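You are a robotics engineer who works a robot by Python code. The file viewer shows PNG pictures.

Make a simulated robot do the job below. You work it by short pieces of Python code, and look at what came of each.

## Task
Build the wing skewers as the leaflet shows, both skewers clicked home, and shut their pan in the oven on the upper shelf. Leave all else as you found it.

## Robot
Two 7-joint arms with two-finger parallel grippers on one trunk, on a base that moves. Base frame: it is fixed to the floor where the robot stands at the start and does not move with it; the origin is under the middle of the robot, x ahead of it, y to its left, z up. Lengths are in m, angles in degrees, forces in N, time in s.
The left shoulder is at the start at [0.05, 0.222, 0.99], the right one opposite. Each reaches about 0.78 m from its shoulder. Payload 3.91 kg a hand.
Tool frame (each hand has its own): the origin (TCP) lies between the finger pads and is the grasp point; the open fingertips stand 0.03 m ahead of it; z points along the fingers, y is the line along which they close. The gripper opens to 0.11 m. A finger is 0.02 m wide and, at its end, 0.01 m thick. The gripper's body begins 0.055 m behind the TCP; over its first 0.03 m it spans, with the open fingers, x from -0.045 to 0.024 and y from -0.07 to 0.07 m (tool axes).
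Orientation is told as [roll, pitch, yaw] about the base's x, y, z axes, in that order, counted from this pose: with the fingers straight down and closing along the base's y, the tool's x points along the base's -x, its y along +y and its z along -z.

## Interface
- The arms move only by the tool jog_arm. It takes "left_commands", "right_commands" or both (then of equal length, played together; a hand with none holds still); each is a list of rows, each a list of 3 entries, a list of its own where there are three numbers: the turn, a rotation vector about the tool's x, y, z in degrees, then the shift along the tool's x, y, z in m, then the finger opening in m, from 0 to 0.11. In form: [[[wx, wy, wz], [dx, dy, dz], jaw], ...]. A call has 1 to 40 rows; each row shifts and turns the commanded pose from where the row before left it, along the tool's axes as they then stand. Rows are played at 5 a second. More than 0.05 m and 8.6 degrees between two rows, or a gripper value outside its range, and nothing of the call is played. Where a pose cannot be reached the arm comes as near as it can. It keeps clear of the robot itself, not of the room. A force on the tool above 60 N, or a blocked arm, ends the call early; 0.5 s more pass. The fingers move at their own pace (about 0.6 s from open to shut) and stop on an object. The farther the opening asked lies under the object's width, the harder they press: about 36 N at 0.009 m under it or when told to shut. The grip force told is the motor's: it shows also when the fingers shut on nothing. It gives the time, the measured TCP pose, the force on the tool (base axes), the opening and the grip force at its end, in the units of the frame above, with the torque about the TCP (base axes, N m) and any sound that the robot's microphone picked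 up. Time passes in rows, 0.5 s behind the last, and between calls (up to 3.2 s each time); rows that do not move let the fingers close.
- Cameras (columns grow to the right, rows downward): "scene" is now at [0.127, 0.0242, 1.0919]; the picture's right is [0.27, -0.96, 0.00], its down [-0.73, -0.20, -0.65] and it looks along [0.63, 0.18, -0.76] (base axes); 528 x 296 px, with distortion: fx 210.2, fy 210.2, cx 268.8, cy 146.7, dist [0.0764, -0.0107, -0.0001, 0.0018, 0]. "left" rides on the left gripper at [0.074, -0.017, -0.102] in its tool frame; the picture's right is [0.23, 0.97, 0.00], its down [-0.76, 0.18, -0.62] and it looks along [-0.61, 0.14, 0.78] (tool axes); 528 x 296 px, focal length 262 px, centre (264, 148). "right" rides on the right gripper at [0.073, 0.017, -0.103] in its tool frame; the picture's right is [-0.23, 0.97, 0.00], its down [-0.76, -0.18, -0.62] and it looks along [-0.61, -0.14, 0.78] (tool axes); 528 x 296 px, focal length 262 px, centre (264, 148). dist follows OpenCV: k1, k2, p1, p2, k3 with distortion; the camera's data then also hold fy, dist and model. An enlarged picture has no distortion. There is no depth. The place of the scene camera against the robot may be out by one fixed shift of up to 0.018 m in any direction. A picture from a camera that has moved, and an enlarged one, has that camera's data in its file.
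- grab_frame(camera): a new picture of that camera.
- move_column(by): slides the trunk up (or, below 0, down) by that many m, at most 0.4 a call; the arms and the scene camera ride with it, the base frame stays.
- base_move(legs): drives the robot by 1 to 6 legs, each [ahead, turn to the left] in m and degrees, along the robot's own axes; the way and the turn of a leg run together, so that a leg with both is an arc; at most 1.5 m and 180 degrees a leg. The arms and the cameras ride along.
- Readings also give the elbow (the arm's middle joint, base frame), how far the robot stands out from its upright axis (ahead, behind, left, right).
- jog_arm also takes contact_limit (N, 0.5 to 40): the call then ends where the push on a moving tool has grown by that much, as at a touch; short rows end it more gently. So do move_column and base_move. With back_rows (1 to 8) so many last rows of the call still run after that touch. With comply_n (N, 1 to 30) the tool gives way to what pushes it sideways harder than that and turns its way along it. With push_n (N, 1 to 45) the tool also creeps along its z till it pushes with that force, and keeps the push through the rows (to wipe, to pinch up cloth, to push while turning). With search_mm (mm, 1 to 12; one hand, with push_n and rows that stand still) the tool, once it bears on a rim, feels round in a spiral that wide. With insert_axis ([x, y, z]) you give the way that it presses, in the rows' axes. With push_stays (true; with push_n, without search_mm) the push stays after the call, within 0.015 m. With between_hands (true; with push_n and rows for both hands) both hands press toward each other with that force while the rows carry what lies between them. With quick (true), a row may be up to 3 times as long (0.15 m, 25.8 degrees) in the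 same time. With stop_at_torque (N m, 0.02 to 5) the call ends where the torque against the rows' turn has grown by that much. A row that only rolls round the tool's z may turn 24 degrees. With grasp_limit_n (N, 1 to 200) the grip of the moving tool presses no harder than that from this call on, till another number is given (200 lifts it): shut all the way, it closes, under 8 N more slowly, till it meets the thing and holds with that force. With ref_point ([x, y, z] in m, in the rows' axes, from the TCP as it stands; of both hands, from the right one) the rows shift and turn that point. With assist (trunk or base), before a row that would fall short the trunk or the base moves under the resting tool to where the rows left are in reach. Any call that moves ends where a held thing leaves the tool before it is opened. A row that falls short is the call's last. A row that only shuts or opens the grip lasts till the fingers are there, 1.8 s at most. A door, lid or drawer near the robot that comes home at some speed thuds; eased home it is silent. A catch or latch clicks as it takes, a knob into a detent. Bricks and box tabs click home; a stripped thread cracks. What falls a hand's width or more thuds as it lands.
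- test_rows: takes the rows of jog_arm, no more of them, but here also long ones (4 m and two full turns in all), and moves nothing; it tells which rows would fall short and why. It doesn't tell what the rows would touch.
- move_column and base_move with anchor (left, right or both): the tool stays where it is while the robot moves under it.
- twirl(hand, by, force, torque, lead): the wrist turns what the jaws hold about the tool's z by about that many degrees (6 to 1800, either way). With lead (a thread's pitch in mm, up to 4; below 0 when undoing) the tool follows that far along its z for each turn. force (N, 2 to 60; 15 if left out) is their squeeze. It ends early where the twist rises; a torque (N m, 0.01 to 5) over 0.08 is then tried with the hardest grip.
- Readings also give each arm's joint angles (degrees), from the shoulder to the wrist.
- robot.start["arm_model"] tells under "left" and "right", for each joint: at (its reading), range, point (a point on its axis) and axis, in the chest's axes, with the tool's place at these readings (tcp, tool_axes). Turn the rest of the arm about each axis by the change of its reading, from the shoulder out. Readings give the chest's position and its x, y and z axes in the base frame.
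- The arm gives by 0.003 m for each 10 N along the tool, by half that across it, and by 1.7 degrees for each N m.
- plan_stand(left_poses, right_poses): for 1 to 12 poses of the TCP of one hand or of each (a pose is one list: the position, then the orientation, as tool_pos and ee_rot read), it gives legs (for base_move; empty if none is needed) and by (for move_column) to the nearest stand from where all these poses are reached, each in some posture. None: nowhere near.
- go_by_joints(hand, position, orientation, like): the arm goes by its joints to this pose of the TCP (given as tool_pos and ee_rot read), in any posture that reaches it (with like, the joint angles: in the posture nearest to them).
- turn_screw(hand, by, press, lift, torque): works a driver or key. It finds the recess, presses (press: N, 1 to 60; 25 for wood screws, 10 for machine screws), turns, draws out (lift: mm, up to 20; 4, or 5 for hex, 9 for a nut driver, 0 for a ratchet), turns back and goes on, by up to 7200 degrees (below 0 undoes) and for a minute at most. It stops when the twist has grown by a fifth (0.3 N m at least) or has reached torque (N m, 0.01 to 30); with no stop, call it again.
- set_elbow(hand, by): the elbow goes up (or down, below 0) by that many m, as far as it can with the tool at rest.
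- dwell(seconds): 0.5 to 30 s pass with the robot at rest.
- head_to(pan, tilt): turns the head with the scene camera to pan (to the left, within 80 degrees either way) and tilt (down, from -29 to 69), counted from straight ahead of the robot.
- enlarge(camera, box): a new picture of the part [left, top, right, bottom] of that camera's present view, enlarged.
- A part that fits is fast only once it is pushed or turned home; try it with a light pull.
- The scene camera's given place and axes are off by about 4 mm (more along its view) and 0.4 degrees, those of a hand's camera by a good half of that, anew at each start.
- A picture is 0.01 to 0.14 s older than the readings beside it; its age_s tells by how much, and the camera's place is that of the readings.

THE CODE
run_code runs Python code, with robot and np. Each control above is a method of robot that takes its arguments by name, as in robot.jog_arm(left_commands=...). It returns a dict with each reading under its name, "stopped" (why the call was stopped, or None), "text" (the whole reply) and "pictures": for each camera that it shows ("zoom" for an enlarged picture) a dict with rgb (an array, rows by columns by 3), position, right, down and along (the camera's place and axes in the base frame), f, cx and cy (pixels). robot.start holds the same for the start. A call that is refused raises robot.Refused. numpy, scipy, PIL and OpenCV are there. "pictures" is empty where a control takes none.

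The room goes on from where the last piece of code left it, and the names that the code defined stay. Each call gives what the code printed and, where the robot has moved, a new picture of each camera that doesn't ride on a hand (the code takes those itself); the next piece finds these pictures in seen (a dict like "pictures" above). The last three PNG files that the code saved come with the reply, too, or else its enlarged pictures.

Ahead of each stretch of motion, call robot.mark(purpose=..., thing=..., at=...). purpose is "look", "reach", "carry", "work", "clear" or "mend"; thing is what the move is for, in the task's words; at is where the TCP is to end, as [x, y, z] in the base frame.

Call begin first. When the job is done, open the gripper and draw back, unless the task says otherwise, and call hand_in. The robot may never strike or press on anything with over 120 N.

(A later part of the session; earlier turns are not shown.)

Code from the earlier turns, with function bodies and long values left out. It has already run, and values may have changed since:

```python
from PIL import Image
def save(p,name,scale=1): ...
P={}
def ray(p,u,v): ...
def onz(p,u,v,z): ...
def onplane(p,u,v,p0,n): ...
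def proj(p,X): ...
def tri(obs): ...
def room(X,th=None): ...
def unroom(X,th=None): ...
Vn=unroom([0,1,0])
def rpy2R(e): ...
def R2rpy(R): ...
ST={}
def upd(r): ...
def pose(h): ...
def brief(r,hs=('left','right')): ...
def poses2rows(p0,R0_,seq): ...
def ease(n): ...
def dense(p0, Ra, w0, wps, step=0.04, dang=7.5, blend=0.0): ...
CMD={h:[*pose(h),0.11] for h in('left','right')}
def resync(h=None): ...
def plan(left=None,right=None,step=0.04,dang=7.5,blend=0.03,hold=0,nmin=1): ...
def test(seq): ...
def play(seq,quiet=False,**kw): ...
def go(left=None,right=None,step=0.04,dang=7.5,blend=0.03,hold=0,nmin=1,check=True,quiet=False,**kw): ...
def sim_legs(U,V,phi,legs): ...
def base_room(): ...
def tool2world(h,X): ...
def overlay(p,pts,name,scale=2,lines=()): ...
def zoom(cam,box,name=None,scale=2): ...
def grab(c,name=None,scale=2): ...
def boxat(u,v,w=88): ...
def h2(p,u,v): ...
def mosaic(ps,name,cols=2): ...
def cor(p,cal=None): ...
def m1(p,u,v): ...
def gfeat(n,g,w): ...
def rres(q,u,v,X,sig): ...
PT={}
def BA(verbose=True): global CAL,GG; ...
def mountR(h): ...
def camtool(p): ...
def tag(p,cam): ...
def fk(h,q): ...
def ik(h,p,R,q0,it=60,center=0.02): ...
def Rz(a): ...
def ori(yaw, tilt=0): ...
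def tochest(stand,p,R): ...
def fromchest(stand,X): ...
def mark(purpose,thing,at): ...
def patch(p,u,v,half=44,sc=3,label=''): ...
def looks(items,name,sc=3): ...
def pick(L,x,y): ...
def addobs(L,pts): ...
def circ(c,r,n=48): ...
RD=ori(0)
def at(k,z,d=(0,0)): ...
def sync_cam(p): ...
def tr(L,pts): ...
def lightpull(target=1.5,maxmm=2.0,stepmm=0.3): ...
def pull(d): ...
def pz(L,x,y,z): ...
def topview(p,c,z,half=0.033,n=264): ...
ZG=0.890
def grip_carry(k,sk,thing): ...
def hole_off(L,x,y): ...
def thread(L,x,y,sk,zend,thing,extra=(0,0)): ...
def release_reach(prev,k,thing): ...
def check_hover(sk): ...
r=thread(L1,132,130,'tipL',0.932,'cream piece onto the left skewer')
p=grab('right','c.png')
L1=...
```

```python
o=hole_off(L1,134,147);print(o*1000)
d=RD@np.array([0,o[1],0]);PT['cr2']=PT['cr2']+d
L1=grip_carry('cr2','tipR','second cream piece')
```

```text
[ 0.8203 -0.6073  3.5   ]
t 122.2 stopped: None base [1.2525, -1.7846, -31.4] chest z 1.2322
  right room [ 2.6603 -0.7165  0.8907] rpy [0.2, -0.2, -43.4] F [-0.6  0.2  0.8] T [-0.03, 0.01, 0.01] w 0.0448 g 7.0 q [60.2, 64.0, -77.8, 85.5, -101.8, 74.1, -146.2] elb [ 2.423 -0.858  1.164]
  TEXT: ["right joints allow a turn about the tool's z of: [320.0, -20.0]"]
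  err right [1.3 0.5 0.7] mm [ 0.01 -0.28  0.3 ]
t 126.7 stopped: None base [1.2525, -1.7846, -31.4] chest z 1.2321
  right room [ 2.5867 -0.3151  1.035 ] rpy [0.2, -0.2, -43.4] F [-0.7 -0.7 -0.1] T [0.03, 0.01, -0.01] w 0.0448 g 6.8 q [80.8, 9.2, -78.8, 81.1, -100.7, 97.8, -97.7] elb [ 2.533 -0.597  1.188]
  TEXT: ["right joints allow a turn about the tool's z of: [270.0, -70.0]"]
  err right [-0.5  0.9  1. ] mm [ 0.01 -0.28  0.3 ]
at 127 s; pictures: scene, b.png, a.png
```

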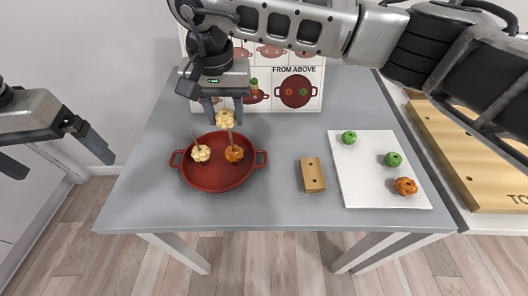

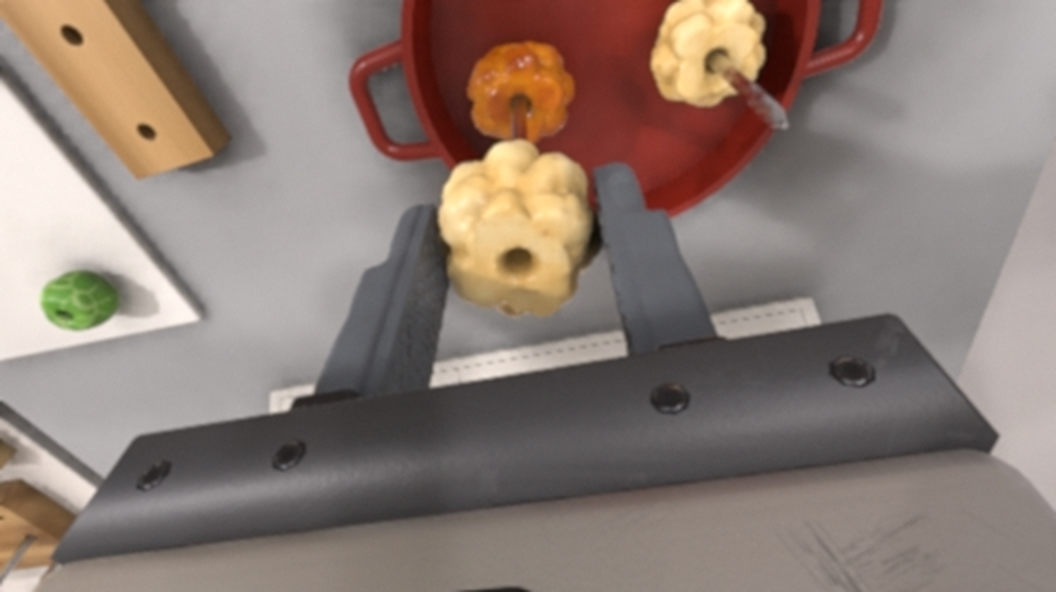

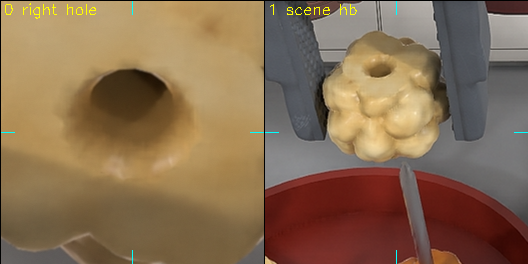

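```python
def ok_thread(r):
    p=grab('right','c.png');t=p['tools']['right'][0]
    u,v=proj(cor(p),t+RD[:,2]*-0.006);col=p['rgb'][int(v),int(u)-1:int(u)+2].astype(float).mean(0);print('shaft colour',col,r.get('right_mean force'))
    return (not r['stopped']) and np.linalg.norm(r['right_contact_force'])<3.5 and 'heard' not in r['text']
r=thread(L1,128,125,'tipR',0.950,'cream piece onto the right skewer')
if ok_thread(r): L1=release_reach('second cream piece','gr1','green piece')
```

```text
hole in tool [ 0.7515 -0.1358  3.5   ]
drift [-0.8586  0.3011  1.3531]
t 131.5 stopped: None base [1.2525, -1.7846, -31.4] chest z 1.2321
  right room [ 2.5888 -0.3146  0.9532] rpy [0.2, -0.2, -43.3] F [-0.4 -1.3  0. ] T [0.0, 0.02, 0.0] w 0.0448 g 6.7 q [73.6, 9.0, -84.4, 78.0, -106.6, 89.3, -99.7] elb [ 2.524 -0.598  1.15 ]
  TEXT: ["right joints allow a turn about the tool's z of: [290.0, -70.0]"]
  err right [0.7 0.3 3.2] mm [ 0.01 -0.28  0.4 ]
shaft colour [146.3333 126.3333 101.6667] [-0.46, -0.54, -0.01]
t 132.3 stopped: None base [1.2525, -1.7846, -31.4] chest z 1.2321
  right room [ 2.5888 -0.3146  0.9532] rpy [0.2, -0.2, -43.5] F [-0.  -0.3 -0.1] T [-0.01, 0.01, 0.0] w 0.0657 g 0.1 q [73.6, 9.0, -84.4, 78.0, -106.6, 89.2, -99.7] elb [ 2.524 -0.598  1.15 ]
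  TEXT: ["right joints allow a turn about the tool's z of: [290.0, -70.0]"]
  err right [0.7 0.3 3.2] mm [ 0.01 -0.28  0.2 ]
t 136.6 stopped: None base [1.2525, -1.7846, -31.4] chest z 1.2319
  right room [ 2.6587 -0.6271  0.8895] rpy [0.2, 0.0, -43.3] F [ 0.5 -0.9 -0.2] T [-0.03, 0.0, 0.0] w 0.0698 g 0.0 q [62.3, 54.0, -79.3, 88.2, -105.7, 77.6, -133.6] elb [ 2.453 -0.82   1.146]
  TEXT: ["right joints allow a turn about the tool's z of: [310.0, -40.0]"]
  err right [ 0.2 -0.3 -0.5] mm [ 0.15 -0.14  0.4 ]
[ 2.6599 -0.6264  0.8908] [ 2.6583 -0.627   0.8881]
at 137 s; pictures: scene, c.png, b.png, a.png
```

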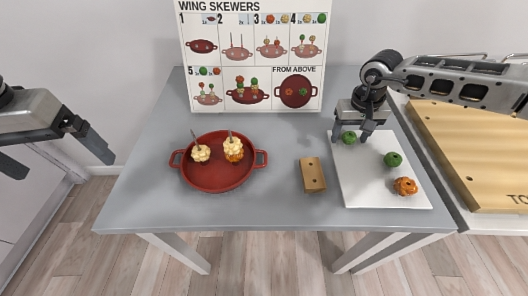

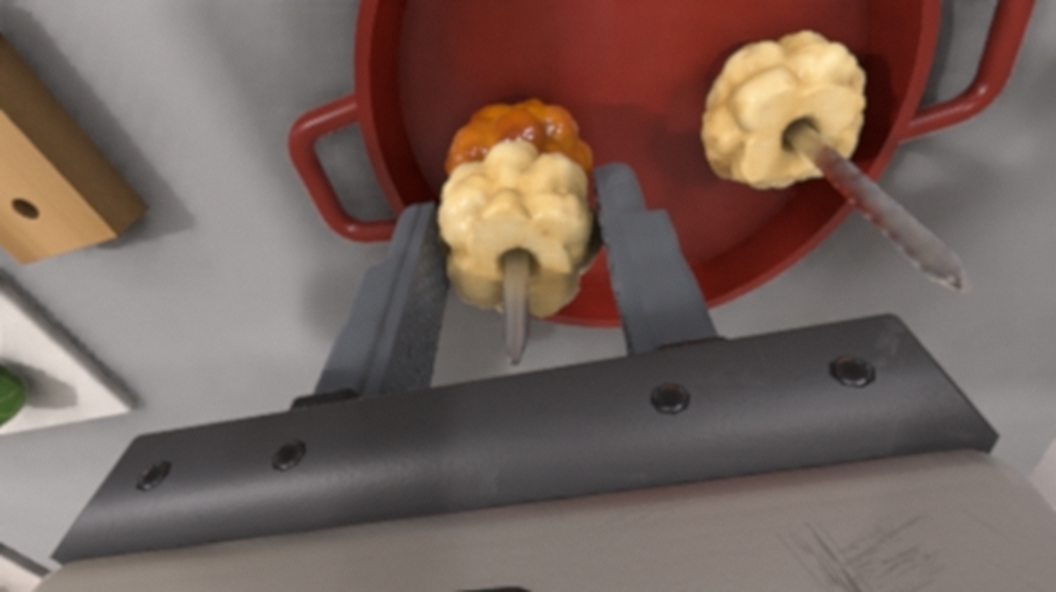

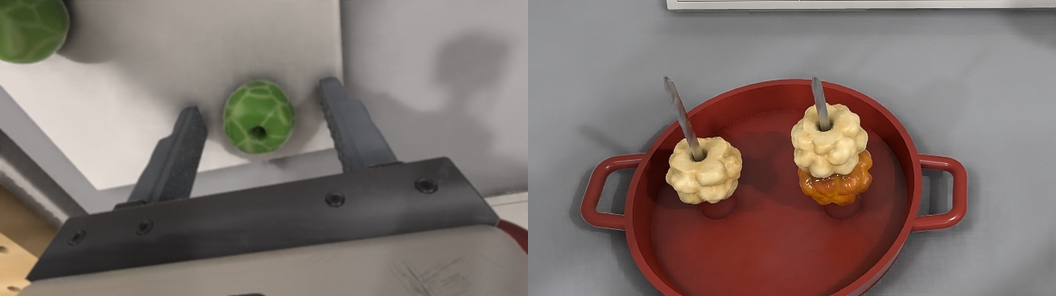

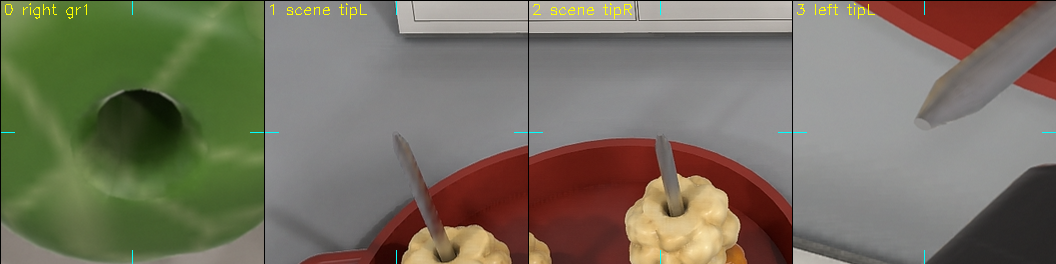

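```python
L1=grip_carry('gr1','tipL','green piece')
```

```text
t 139.6 stopped: None base [1.2525, -1.7846, -31.4] chest z 1.2319
  right room [ 2.6585 -0.6268  0.891 ] rpy [0.2, 0.0, -43.7] F [ 0.1 -0.4 -0.4] T [0.05, -0.02, -0.01] w 0.0384 g 4.7 q [62.4, 54.0, -79.2, 88.3, -105.7, 77.6, -133.1] elb [ 2.453 -0.82   1.146]
  TEXT: ["right joints allow a turn about the tool's z of: [310.0, -40.0]"]
  err right [ 0.3 -0.   1. ] mm [ 0.14 -0.14  0.  ]
t 144.1 stopped: None base [1.2525, -1.7846, -31.4] chest z 1.2319
  right room [ 2.5885 -0.2317  1.0357] rpy [0.2, -0.1, -43.6] F [ 0.1  1.1 -0.6] T [0.0, 0.01, -0.01] w 0.0384 g 5.4 q [83.1, -8.4, -79.7, 58.3, -101.8, 95.7, -102.2] elb [ 2.507 -0.51   1.199]
  TEXT: ["right joints allow a turn about the tool's z of: [280.0, -70.0]"]
  err right [ 0.6 -0.8  1.7] mm [ 0.08 -0.21  0.1 ]
at 144 s; pictures: scene, b.png, a.png
```

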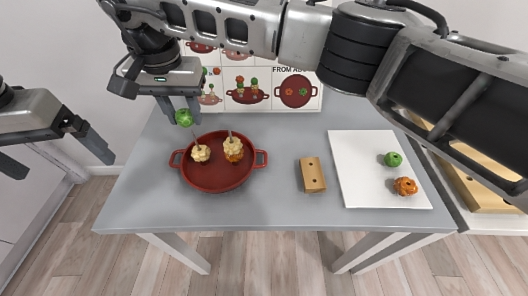

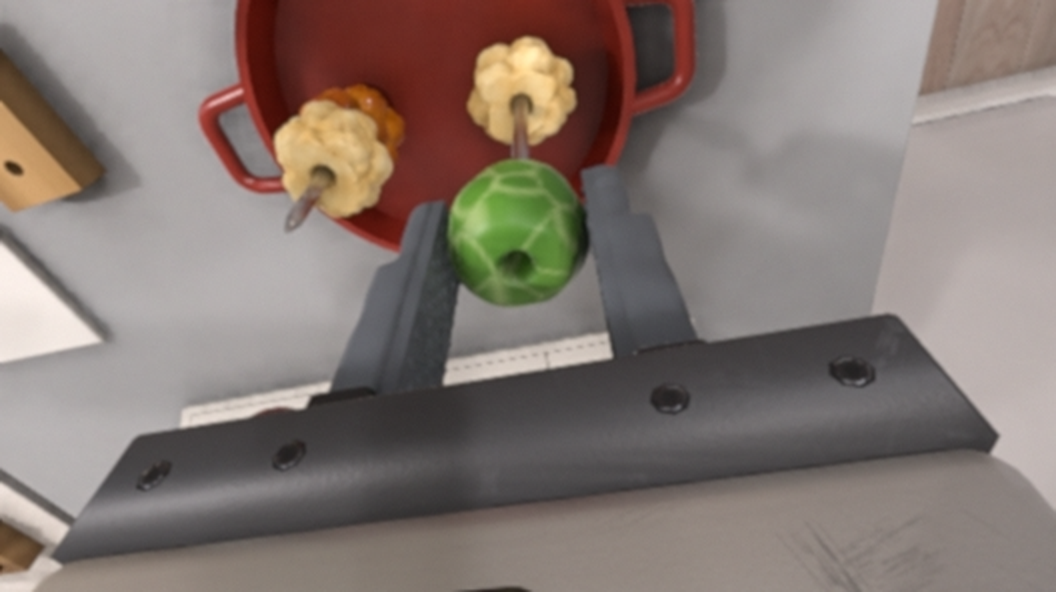

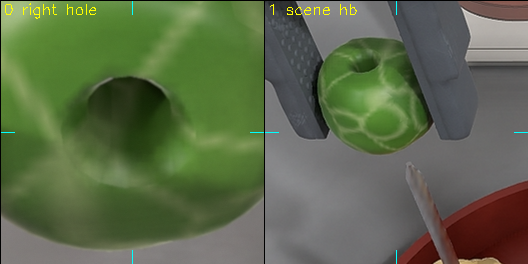

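```python
def release_reach(prev,k,thing,wn=0.07):
    c=CMD['right'][0].copy();w=ST['right_width']+0.017
    mark("clear",prev,[c[0],c[1],1.04])
    r=go(right=[(c,RD,w)],hold=1)
    mark("reach",thing,at(k,ZG))
    r=go(right=[([c[0],c[1],1.045],RD,w),(at('tipR',1.045,(0,-0.07)),RD,wn),(at(k,1.0,(0,0.05)),RD,wn),(at(k,0.95),RD,wn),(at(k,ZG),RD,wn)],step=0.035,blend=0.025,hold=1)
    p=grab('right');t,R=p['tools']['right'];print(room(t),room(PT[k]))
    mosaic([p,zoom('scene',[165,110,280,185])],'b.png')
    return looks([('right',k),('scene','tipL'),('scene','tipR'),('left','tipL')],'a.png',sc=1)
r=thread(L1,128,131,'tipL',0.949,'green piece onto the left skewer',extra=(0.0006,0))
if ok_thread(r): L1=release_reach('green piece','gr2','second green piece',0.06)
```

```text
hole in tool [ 0.1233 -0.2797  3.5   ]
drift [ 0.4716 -0.1221  1.5346]
t 149.0 stopped: None base [1.2525, -1.7846, -31.4] chest z 1.2319
  right room [ 2.5884 -0.2321  0.9496] rpy [0.2, 0.0, -43.6] F [-0.1 -0.4 -0.4] T [0.01, 0.04, -0.01] w 0.0384 g 5.1 q [75.3, -9.4, -85.3, 53.8, -105.8, 86.9, -104.5] elb [ 2.497 -0.502  1.16 ]
  TEXT: ["right joints allow a turn about the tool's z of: [290.0, -60.0]"]
  err right [-0.4 -0.7  0.6] mm [ 0.14 -0.14  0.1 ]
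shaft colour [122.3333 131.3333 110.3333] [-0.6, -0.06, -0.32]
t 149.8 stopped: None base [1.2525, -1.7846, -31.4] chest z 1.2319
  right room [ 2.5885 -0.2322  0.9496] rpy [0.2, 0.0, -43.6] F [0.2 0.4 0.5] T [-0.01, 0.0, -0.01] w 0.0553 g 0.0 q [75.3, -9.4, -85.3, 53.8, -105.8, 86.9, -104.5] elb [ 2.498 -0.506  1.16 ]
  TEXT: ["right joints allow a turn about the tool's z of: [290.0, -60.0]"]
  err right [-0.4 -0.8  0.6] mm [ 0.14 -0.14  0.1 ]
t 155.4 stopped: None base [1.2525, -1.7846, -31.4] chest z 1.2319
  right room [ 2.5874 -0.7188  0.8892] rpy [0.3, -0.2, -43.7] F [-0.2  1.2 -0.1] T [0.02, -0.01, 0.05] w 0.0584 g 0.0 q [55.6, 75.0, -79.3, 104.5, -104.6, 70.2, -136.4] elb [ 2.38  -0.892  1.179]
  TEXT: ["right joints allow a turn about the tool's z of: [310.0, -30.0]"]
  err right [ 1.3 -2.  -0.8] mm [ 0.08 -0.35  0.  ]
[ 2.5872 -0.7166  0.8901] [ 2.585  -0.7183  0.8869]
at 155 s; pictures: scene, c.png, b.png, a.png
```

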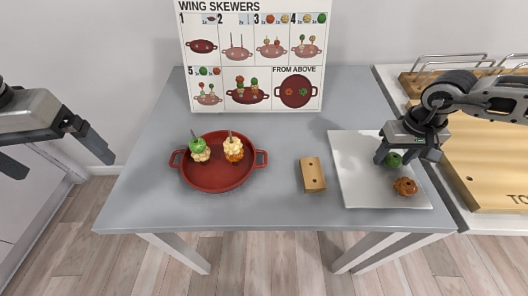

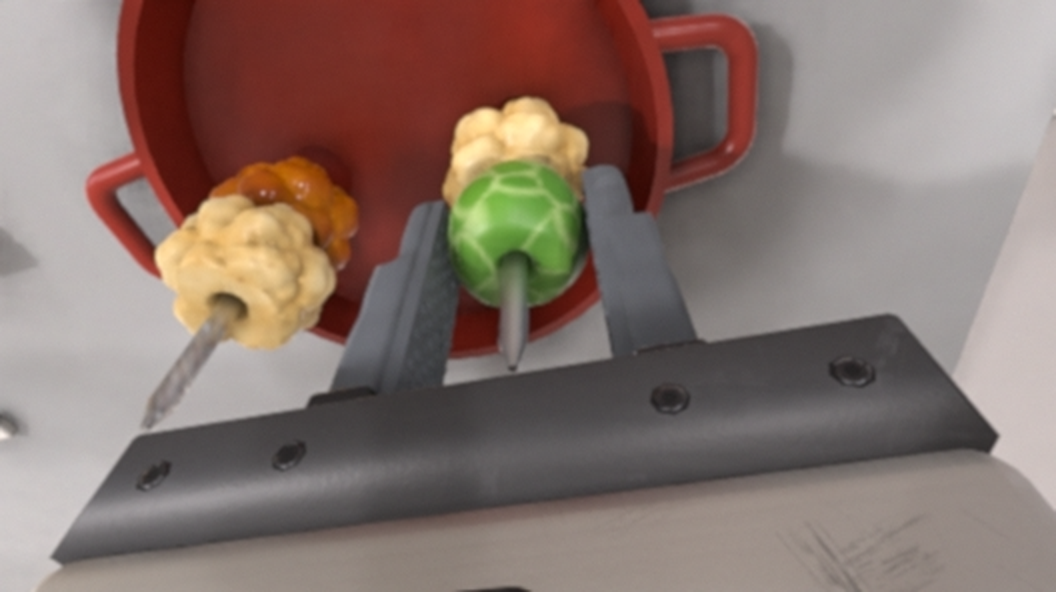

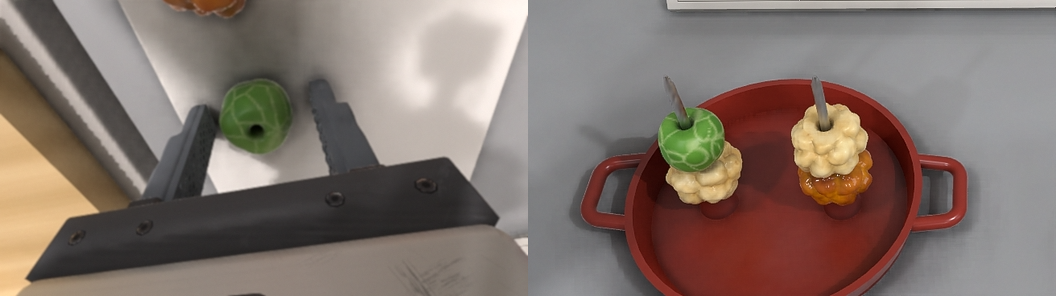

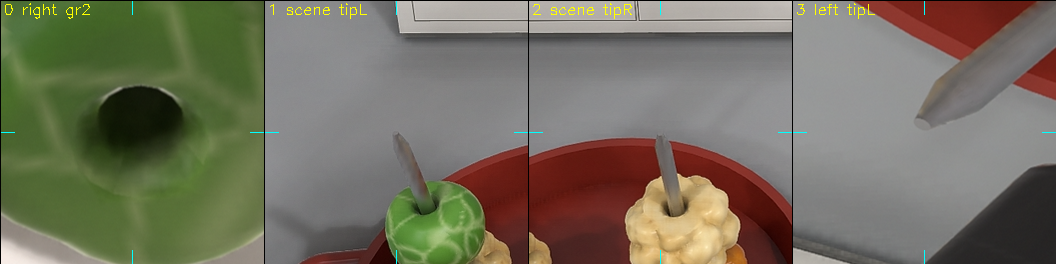

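```python
o=hole_off(L1,141,141);print(o*1000)
PT['gr2']=PT['gr2']+RD@np.array([o[0]*0.5,o[1],0])
L1=grip_carry('gr2','tipR','second green piece')
```

```text
[ 0.8241 -1.1828  3.5   ]
t 156.4 stopped: None base [1.2525, -1.7846, -31.4] chest z 1.2319
  right room [ 2.5867 -0.719   0.8895] rpy [0.3, -0.2, -43.7] F [ 0.   0.  -0.5] T [0.01, -0.02, 0.0] w 0.0432 g 0.5 q [55.4, 75.3, -79.3, 104.5, -104.4, 69.9, -136.7] elb [ 2.376 -0.891  1.181]
  TEXT: ["right joints allow a turn about the tool's z of: [310.0, -30.0]"]
  err right [ 1.9 -1.1 -0.5] mm [ 0.08 -0.35  0.  ]
t 161.2 stopped: None base [1.2525, -1.7846, -31.4] chest z 1.2306
  right room [ 2.5891 -0.3154  1.0338] rpy [0.2, -0.2, -43.7] F [-0.6 -0.3 -0.3] T [0.01, 0.0, -0.01] w 0.0371 g 7.2 q [80.7, 9.0, -78.5, 80.6, -100.9, 98.0, -97.7] elb [ 2.532 -0.595  1.186]
  TEXT: ["right joints allow a turn about the tool's z of: [270.0, -70.0]"]
  err right [ 1.  -1.  -0.2] mm [ 0.01 -0.28  0.  ]
at 161 s; pictures: scene, b.png, a.png
```

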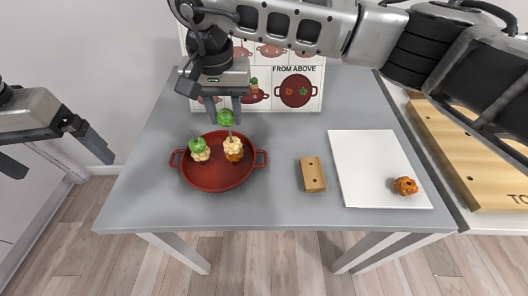

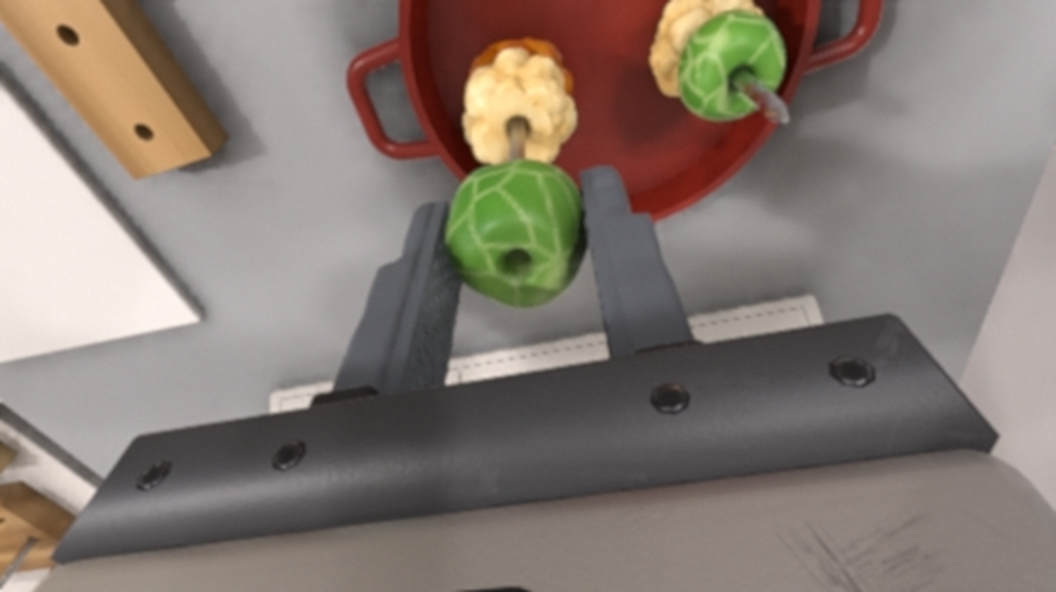

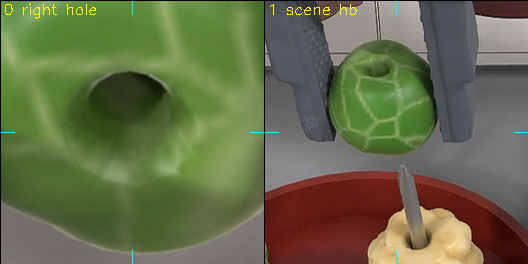

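```python
r=thread(L1,127,127,'tipR',0.980,'green piece onto the right skewer')
if ok_thread(r): L1=release_reach('second green piece','or2','second orange piece',0.07)
```

```text
hole in tool [ 0.5394 -0.2586  3.5   ]
drift [1.2945 0.0745 0.5134]
t 164.5 stopped: None base [1.2525, -1.7846, -31.4] chest z 1.2306
  right room [ 2.5896 -0.3158  0.9799] rpy [0.2, -0.2, -43.7] F [-0.3 -1.5  1. ] T [-0.05, 0.05, 0.02] w 0.0371 g 7.1 q [76.0, 9.2, -82.2, 79.4, -104.7, 92.5, -98.6] elb [ 2.523 -0.596  1.161]
  TEXT: ["right joints allow a turn about the tool's z of: [280.0, -70.0]"]
  err right [ 0.5 -1.4 -0.1] mm [ 0.01 -0.28  0.  ]
shaft colour [80.3333 99.     51.6667] [-1.05, -0.6, -0.05]
t 165.3 stopped: None base [1.2525, -1.7846, -31.4] chest z 1.2306
  right room [ 2.5891 -0.3143  0.9807] rpy [0.2, -0.2, -43.7] F [ 0.2 -0.1 -0.6] T [0.0, 0.02, 0.0] w 0.0543 g 0.1 q [76.1, 9.0, -82.2, 79.2, -104.7, 92.5, -98.7] elb [ 2.525 -0.597  1.157]
  TEXT: ["right joints allow a turn about the tool's z of: [280.0, -70.0]"]
  err right [1.2 0.  0.7] mm [ 0.01 -0.28  0.  ]
t 170.1 stopped: None base [1.2525, -1.7846, -31.4] chest z 1.2306
  right room [ 2.5118 -0.7182  0.8896] rpy [0.2, 0.0, -43.7] F [-1.   0.  -0.6] T [0.03, 0.04, -0.01] w 0.07 g 0.1 q [52.8, 85.1, -83.7, 120.7, -109.6, 65.5, -127.9] elb [ 2.338 -0.911  1.202]
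  TEXT: ["right joints allow a turn about the tool's z of: [300.0, -40.0]"]
  err right [ 1.8 -0.8 -0.4] mm [ 0.14 -0.14  0.  ]
[ 2.512  -0.7187  0.8901] [ 2.5099 -0.7189  0.8875]
at 170 s; pictures: scene, c.png, b.png, a.png
```

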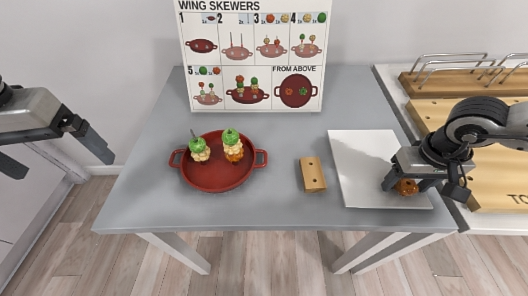

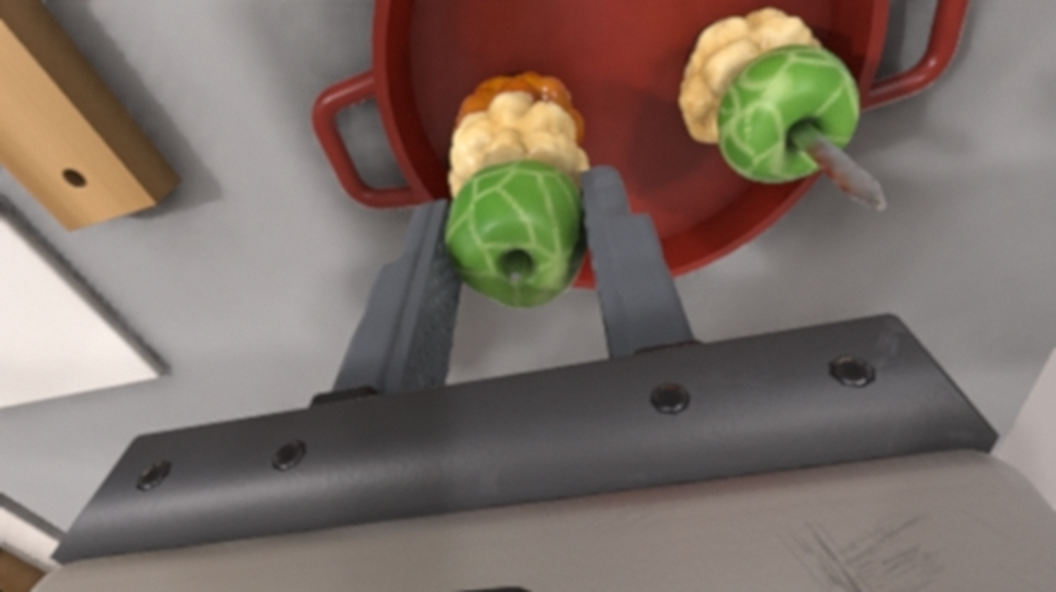

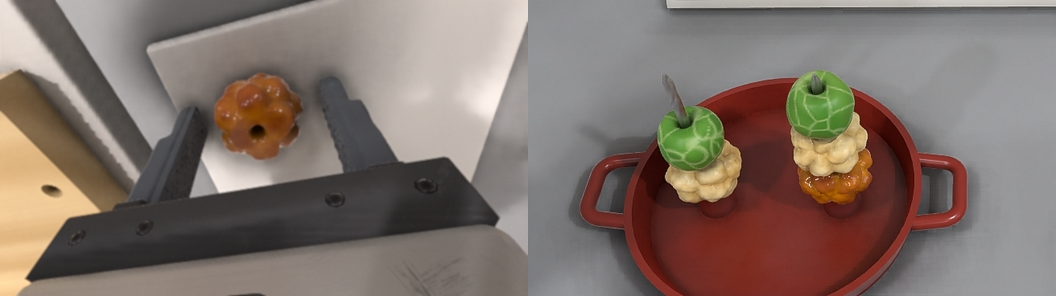

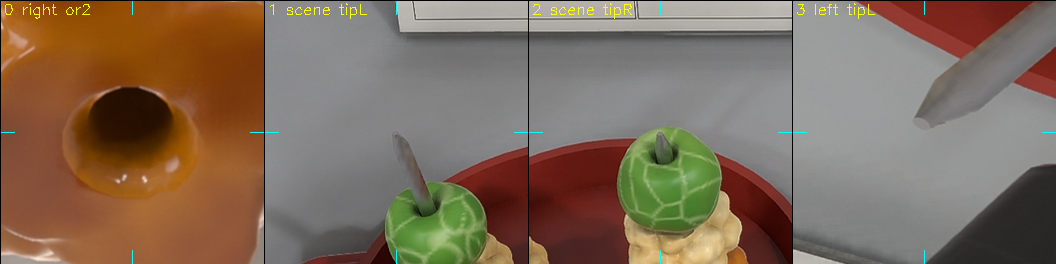

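```python
L1=grip_carry('or2','tipL','second orange piece')
```

```text
t 172.5 stopped: None base [1.2525, -1.7846, -31.4] chest z 1.2306
  right room [ 2.5118 -0.7182  0.8896] rpy [0.1, 0.0, -43.7] F [-0.5  0.5 -0.8] T [0.0, -0.04, -0.01] w 0.0473 g 5.4 q [52.8, 85.1, -83.7, 120.7, -109.6, 65.6, -127.9] elb [ 2.338 -0.911  1.202]
  TEXT: ["right joints allow a turn about the tool's z of: [300.0, -40.0]"]
  err right [ 1.8 -0.8 -0.4] mm [ 0.07 -0.07  0.  ]
t 177.6 stopped: None base [1.2525, -1.7846, -31.4] chest z 1.2307
  right room [ 2.5856 -0.231   1.0338] rpy [0.1, 0.0, -43.7] F [ 0.6  0.2 -0.1] T [-0.01, 0.01, 0.0] w 0.0473 g 5.8 q [83.8, -8.6, -81.0, 57.8, -100.5, 95.1, -102.1] elb [ 2.51  -0.509  1.202]
  TEXT: ["right joints allow a turn about the tool's z of: [280.0, -70.0]"]
  err right [-1.   1.7 -0.2] mm [ 0.07 -0.07  0.  ]
at 178 s; pictures: scene, b.png, a.png
```

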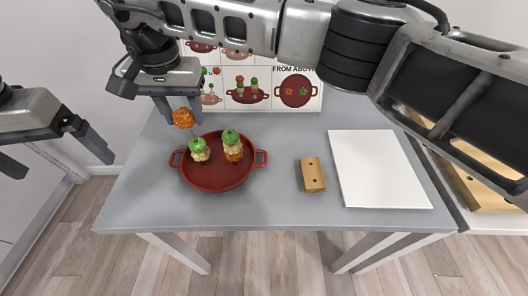

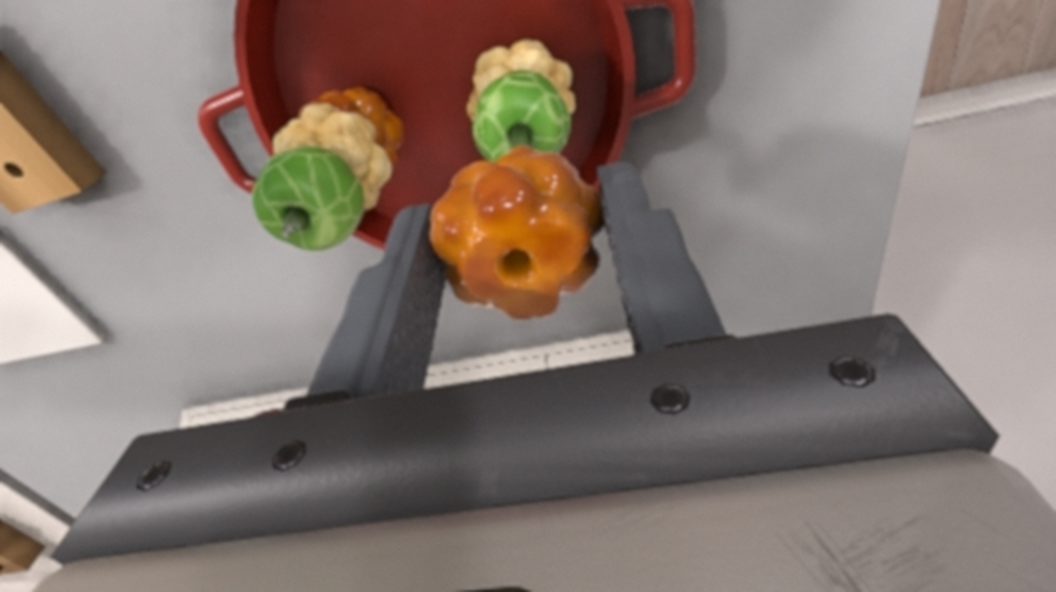

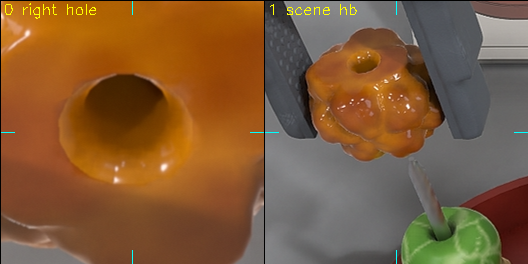

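```python
r=thread(L1,125,129,'tipL',0.980,'orange piece onto the left skewer',extra=(0.0002,0))
if ok_thread(r):
    c=CMD['right'][0].copy()
    mark("clear","second orange piece",[c[0],c[1],1.04])
    r=go(right=[(c,RD,0.064)],hold=1)
P['r9']=grab('right','c.png');P['pan9']=zoom('scene',[155,112,285,196],'a.png');P['l9']=grab('left','b.png')
```

```text
hole in tool [ 0.3903 -0.4601  3.5   ]
drift [-1.4777  0.8657 -0.0222]
t 181.1 stopped: None base [1.2525, -1.7846, -31.4] chest z 1.2307
  right room [ 2.5892 -0.2313  0.9815] rpy [0.1, 0.0, -43.7] F [-0.4 -0.1 -0.2] T [0.02, 0.02, 0.02] w 0.0473 g 5.2 q [79.0, -8.7, -84.5, 56.0, -103.0, 89.8, -103.4] elb [ 2.502 -0.508  1.176]
  TEXT: ["right joints allow a turn about the tool's z of: [290.0, -70.0]"]
  err right [ 0.7 -0.9  1.5] mm [ 0.07 -0.07  0.  ]
shaft colour [120.6667  74.3333  36.3333] [-0.19, -0.13, -0.13]
t 181.8 stopped: None base [1.2525, -1.7846, -31.4] chest z 1.2307
  right room [ 2.5892 -0.2312  0.9815] rpy [0.1, 0.0, -43.7] F [-0.2 -0.9  0. ] T [0.02, 0.0, 0.05] w 0.0633 g 0.0 q [79.0, -8.7, -84.5, 56.0, -103.0, 89.8, -103.5] elb [ 2.502 -0.508  1.176]
  TEXT: ["right joints allow a turn about the tool's z of: [290.0, -70.0]"]
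  err right [ 0.8 -0.9  1.5] mm [ 0.07 -0.07  0.  ]
at 182 s; pictures: scene, c.png, a.png, b.png
```

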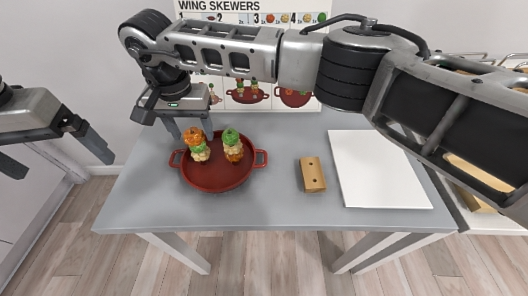

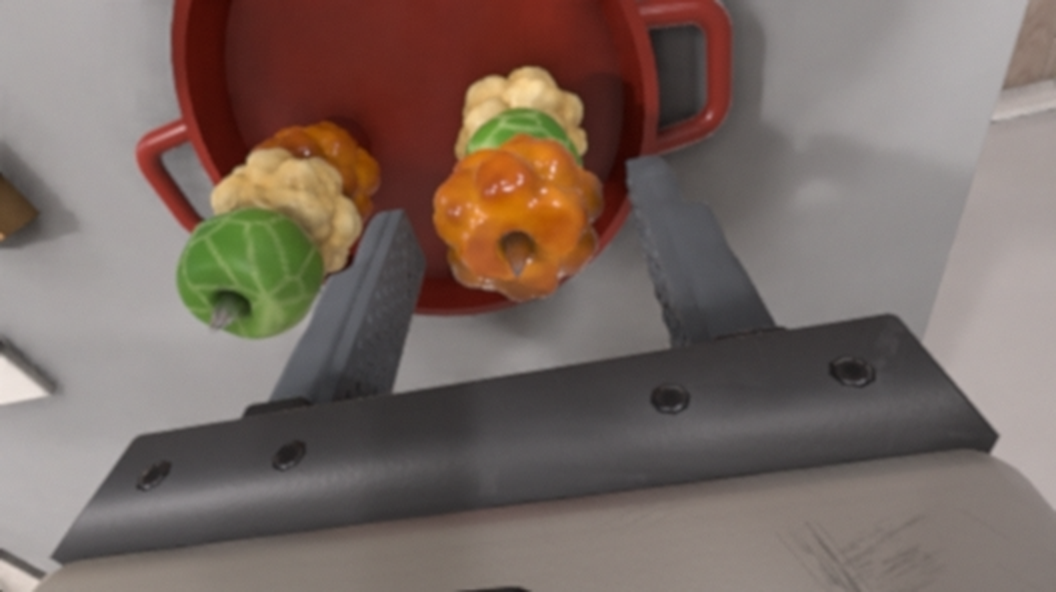

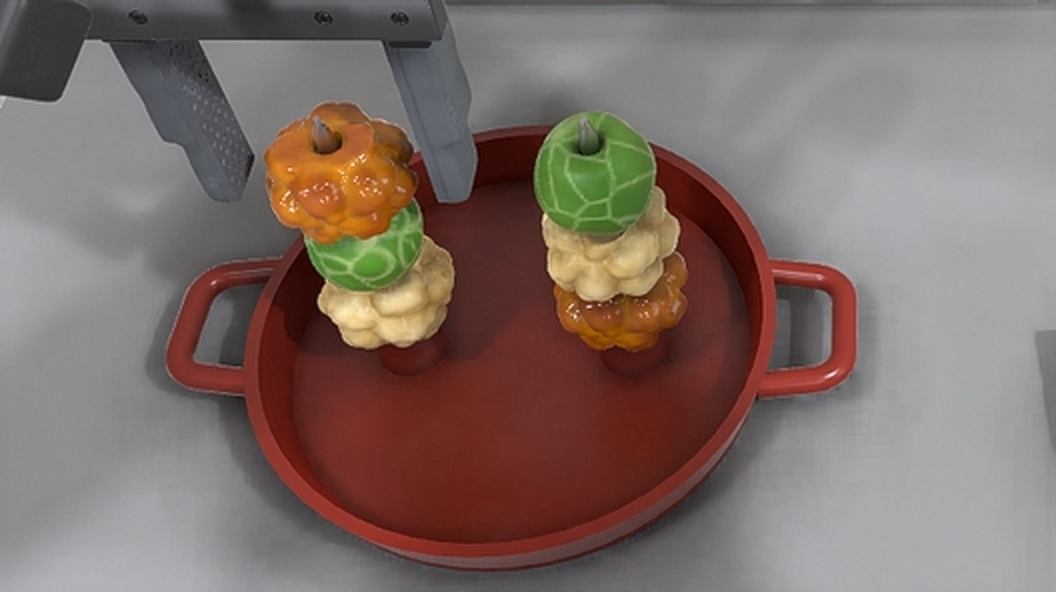

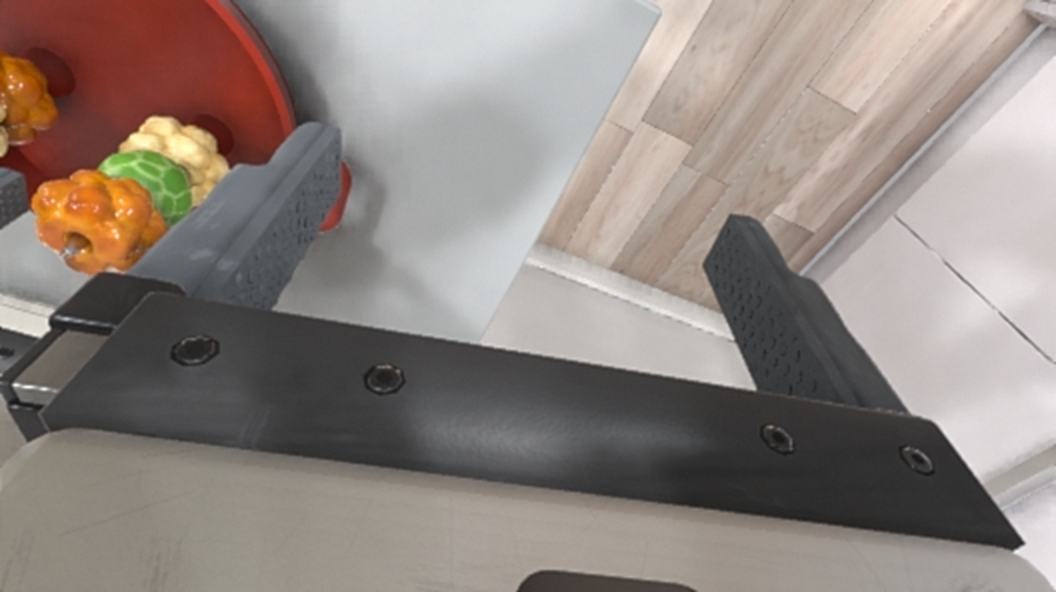

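```python
for k in('s0','s1','s2','s3','s4','s5','z1','o1','o2','o3','o4','o5'):
    for kk in('position','right','down','along'): P[k][kk]=np.array(P[k][kk],float)
def T2(*o): 
    X,e=tri([h2(cor(P[k]),u,v) for k,u,v in o]);return room(X),np.round(e,4)
print('doorTR',T2(('o1',705,157),('o4',772,57)))
print('doorTL',T2(('o1',138,408),('o4',216,400)))
print('winBR',T2(('o2',738,283),('o4',707,286)))
print('winBR',T2(('o1',642,387),('o4',707,286)))
print('doorBR',T2(('o2',808,298),('o4',749,287)))
print('kickBR',T2(('o2',797,353),('o4',742,316)))
print('dispTL',T2(('o1',447,163),('o4',509,124)))
print('dispBR',T2(('o1',562,201),('o4',621,137)))
print('handleR',T2(('o1',721,208),('o4',788,113)))
print('panelBL',T2(('o1',135,385),('o4',211,381)))
C=(PT['tipL']+PT['tipR'])/2;print('pan centre',room(C))
overlay(cor(P['pan1']),[],'a.png',lines=[circ([C[0],C[1],0.876],0.096),circ([C[0],C[1],0.876],0.091),circ([C[0],C[1],0.851],0.088),circ([C[0],C[1],0.846],0.091)])
overlay(cor(P['r9']),[],'b.png',lines=[circ([C[0],C[1],0.876],0.096),circ([C[0],C[1],0.876],0.091),circ([C[0],C[1],0.851],0.088)])
save(P['o5'],'c.png',2)
```

```text
doorTR (array([1.0829, 0.7363, 0.7168]), array([0.0007, 0.0007]))
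doorTL (array([0.188 , 0.7416, 0.704 ]), array([0.0006, 0.0006]))
winBR (array([0.9522, 0.7414, 0.2958]), array([0.0003, 0.0003]))
winBR (array([0.9474, 0.7391, 0.301 ]), array([0.0007, 0.0007]))
doorBR (array([1.0758, 0.7329, 0.2091]), array([0., 0.]))
kickBR (array([1.0801, 0.7446, 0.1179]), array([0.0009, 0.0009]))
dispTL (array([0.5502, 0.7353, 0.8455]), array([0.0001, 0.0001]))
dispBR (array([0.7119, 0.7145, 0.7558]), array([0.0012, 0.0012]))
handleR (array([1.0473, 0.6734, 0.6528]), array([0.0005, 0.0005]))
panelBL (array([0.1914, 0.7442, 0.7264]), array([0.0007, 0.0007]))
pan centre [ 2.5876 -0.2735  0.9825]
at 182 s; pictures: a.png, b.png, c.png
```

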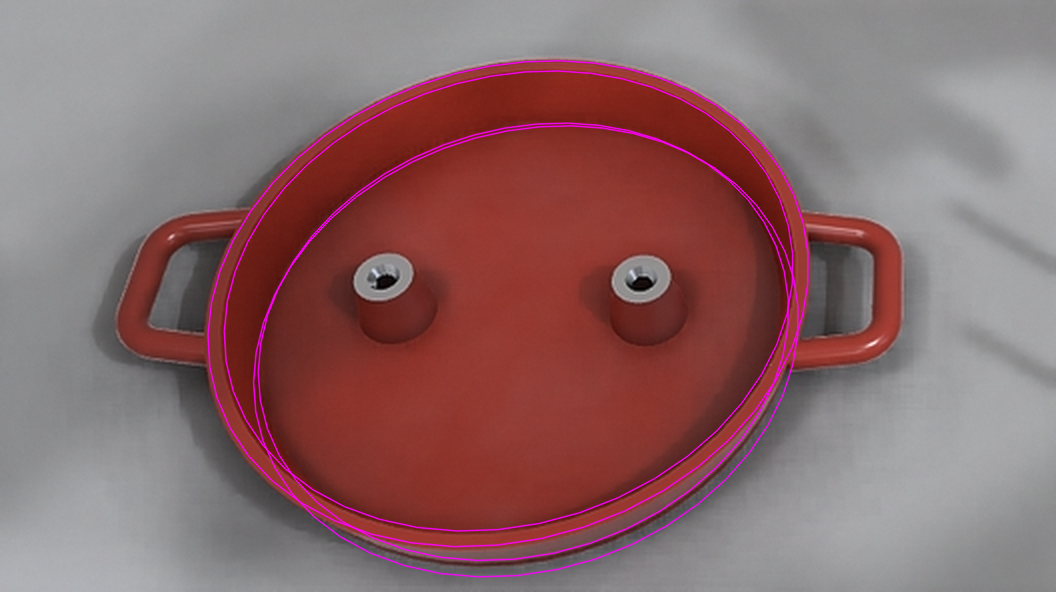

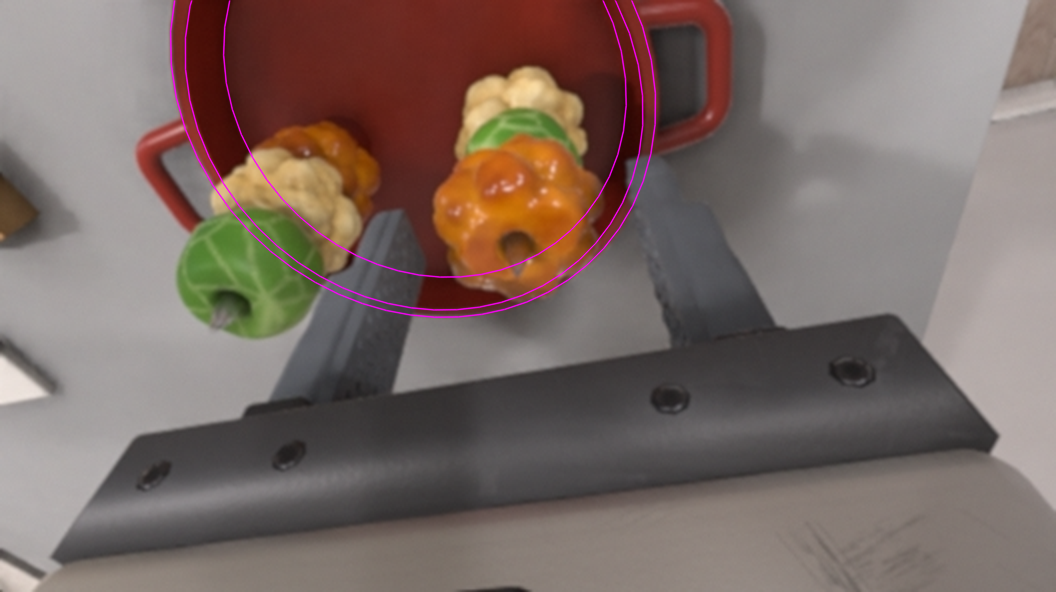

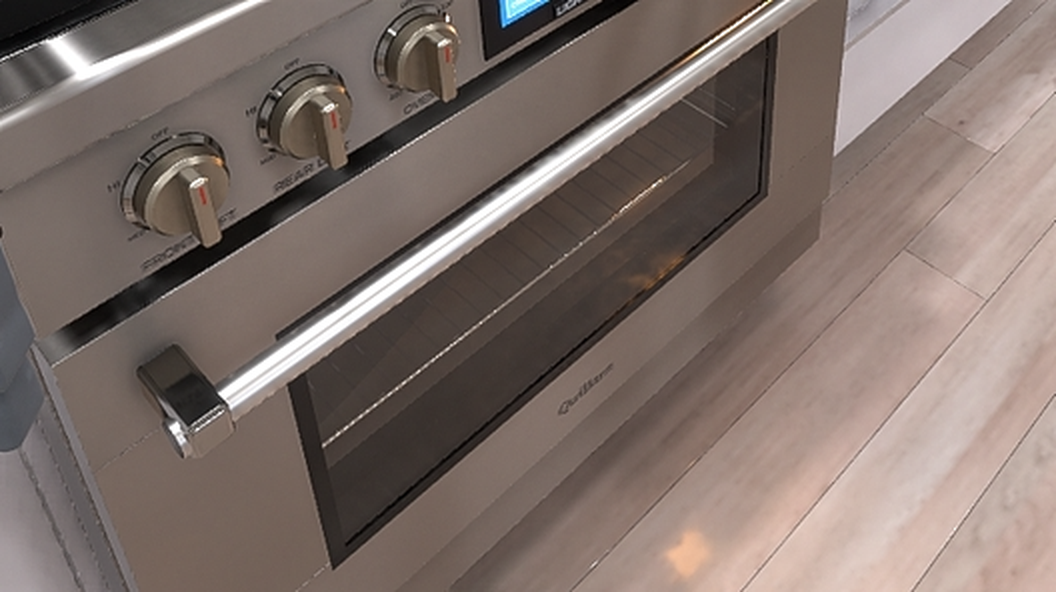

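```python
def lineplane(p,a,b):
    q=cor(p);o,d1=ray(*h2(q,*a));_,d2=ray(*h2(q,*b));n=np.cross(d1,d2);return o,n/np.linalg.norm(n)
o,n=lineplane(P['o5'],(326,445),(665,178))
for uv in((218,512),(600,265)): print('lower',room(onplane(*h2(cor(P['o2']),*uv),o,n)))
o,n=lineplane(P['o4'],(335,424),(775,119))
for uv in((300,427),(708,212)): print('handle',room(onplane(*h2(cor(P['o1']),*uv),o,n)))
for V in(0.80,0.82,0.84):
    print(V,'upper',[room(onplane(*h2(cor(P['o2']),*uv),Vn*V,Vn)) for uv in((175,385),(660,110))])
print('cavity corner',T2(('o2',676,247),('o5',712,165)))
print('handleL',room(onplane(*h2(cor(P['o5']),180,437),Vn*0.68,Vn)))
im=Image.fromarray(P['s0']['rgb'].astype(np.uint8)).crop((180,20,420,296)).resize((720,828),Image.LANCZOS);im.save('a.png')
im=Image.fromarray(P['s1']['rgb'].astype(np.uint8)).crop((200,120,528,296)).resize((984,528),Image.LANCZOS);im.save('b.png')
print(ST['stands out'],ST['trunk travel left (down, up)'])
s3=cor(P['s3'])
for z in(0.9,0.91):print('island',[room(onz(s3,u/2,v/2,z)) for u,v in((485,264),(700,365),(1050,528),(650,249))])
print('drawer handle',T2(('o1',855,190),('o4',940,41)),'foot',T2(('o1',833,293),('o4',917,146)))
```

```text
lower [0.3813 0.7928 0.3715]
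lower [0.8163 0.8104 0.3578]
handle [0.3046 0.6879 0.6398]
handle [1.009  0.6741 0.6576]
0.8 upper [array([0.3739, 0.8   , 0.4997]), array([0.8899, 0.8   , 0.5087])]
0.82 upper [array([0.3817, 0.82  , 0.4818]), array([0.9127, 0.82  , 0.4911])]
0.84 upper [array([0.3896, 0.84  , 0.464 ]), array([0.9354, 0.84  , 0.4735])]
cavity corner (array([0.9265, 0.8077, 0.3225]), array([0.0015, 0.0015]))
handleL [0.2332 0.68   0.6424]
[0.527, 0.293, 0.545, 0.293] [-0.473, 0.009]
island [array([ 1.3721, -0.433 ,  0.9   ]), array([ 0.5173, -0.45  ,  0.9   ]), array([ 0.2128, -0.457 ,  0.9   ]), array([ 1.3813, -1.0991,  0.9   ])]
island [array([ 1.3212, -0.4158,  0.91  ]), array([ 0.5013, -0.432 ,  0.91  ]), array([ 0.2092, -0.4387,  0.91  ]), array([ 1.33  , -1.0546,  0.91  ])]
drawer handle (array([1.9724, 0.8056, 0.3775]), array([0.0029, 0.0029])) foot (array([1.9742, 0.8076, 0.0427]), array([0.0024, 0.0024]))
at 182 s; pictures: a.png, b.png
```

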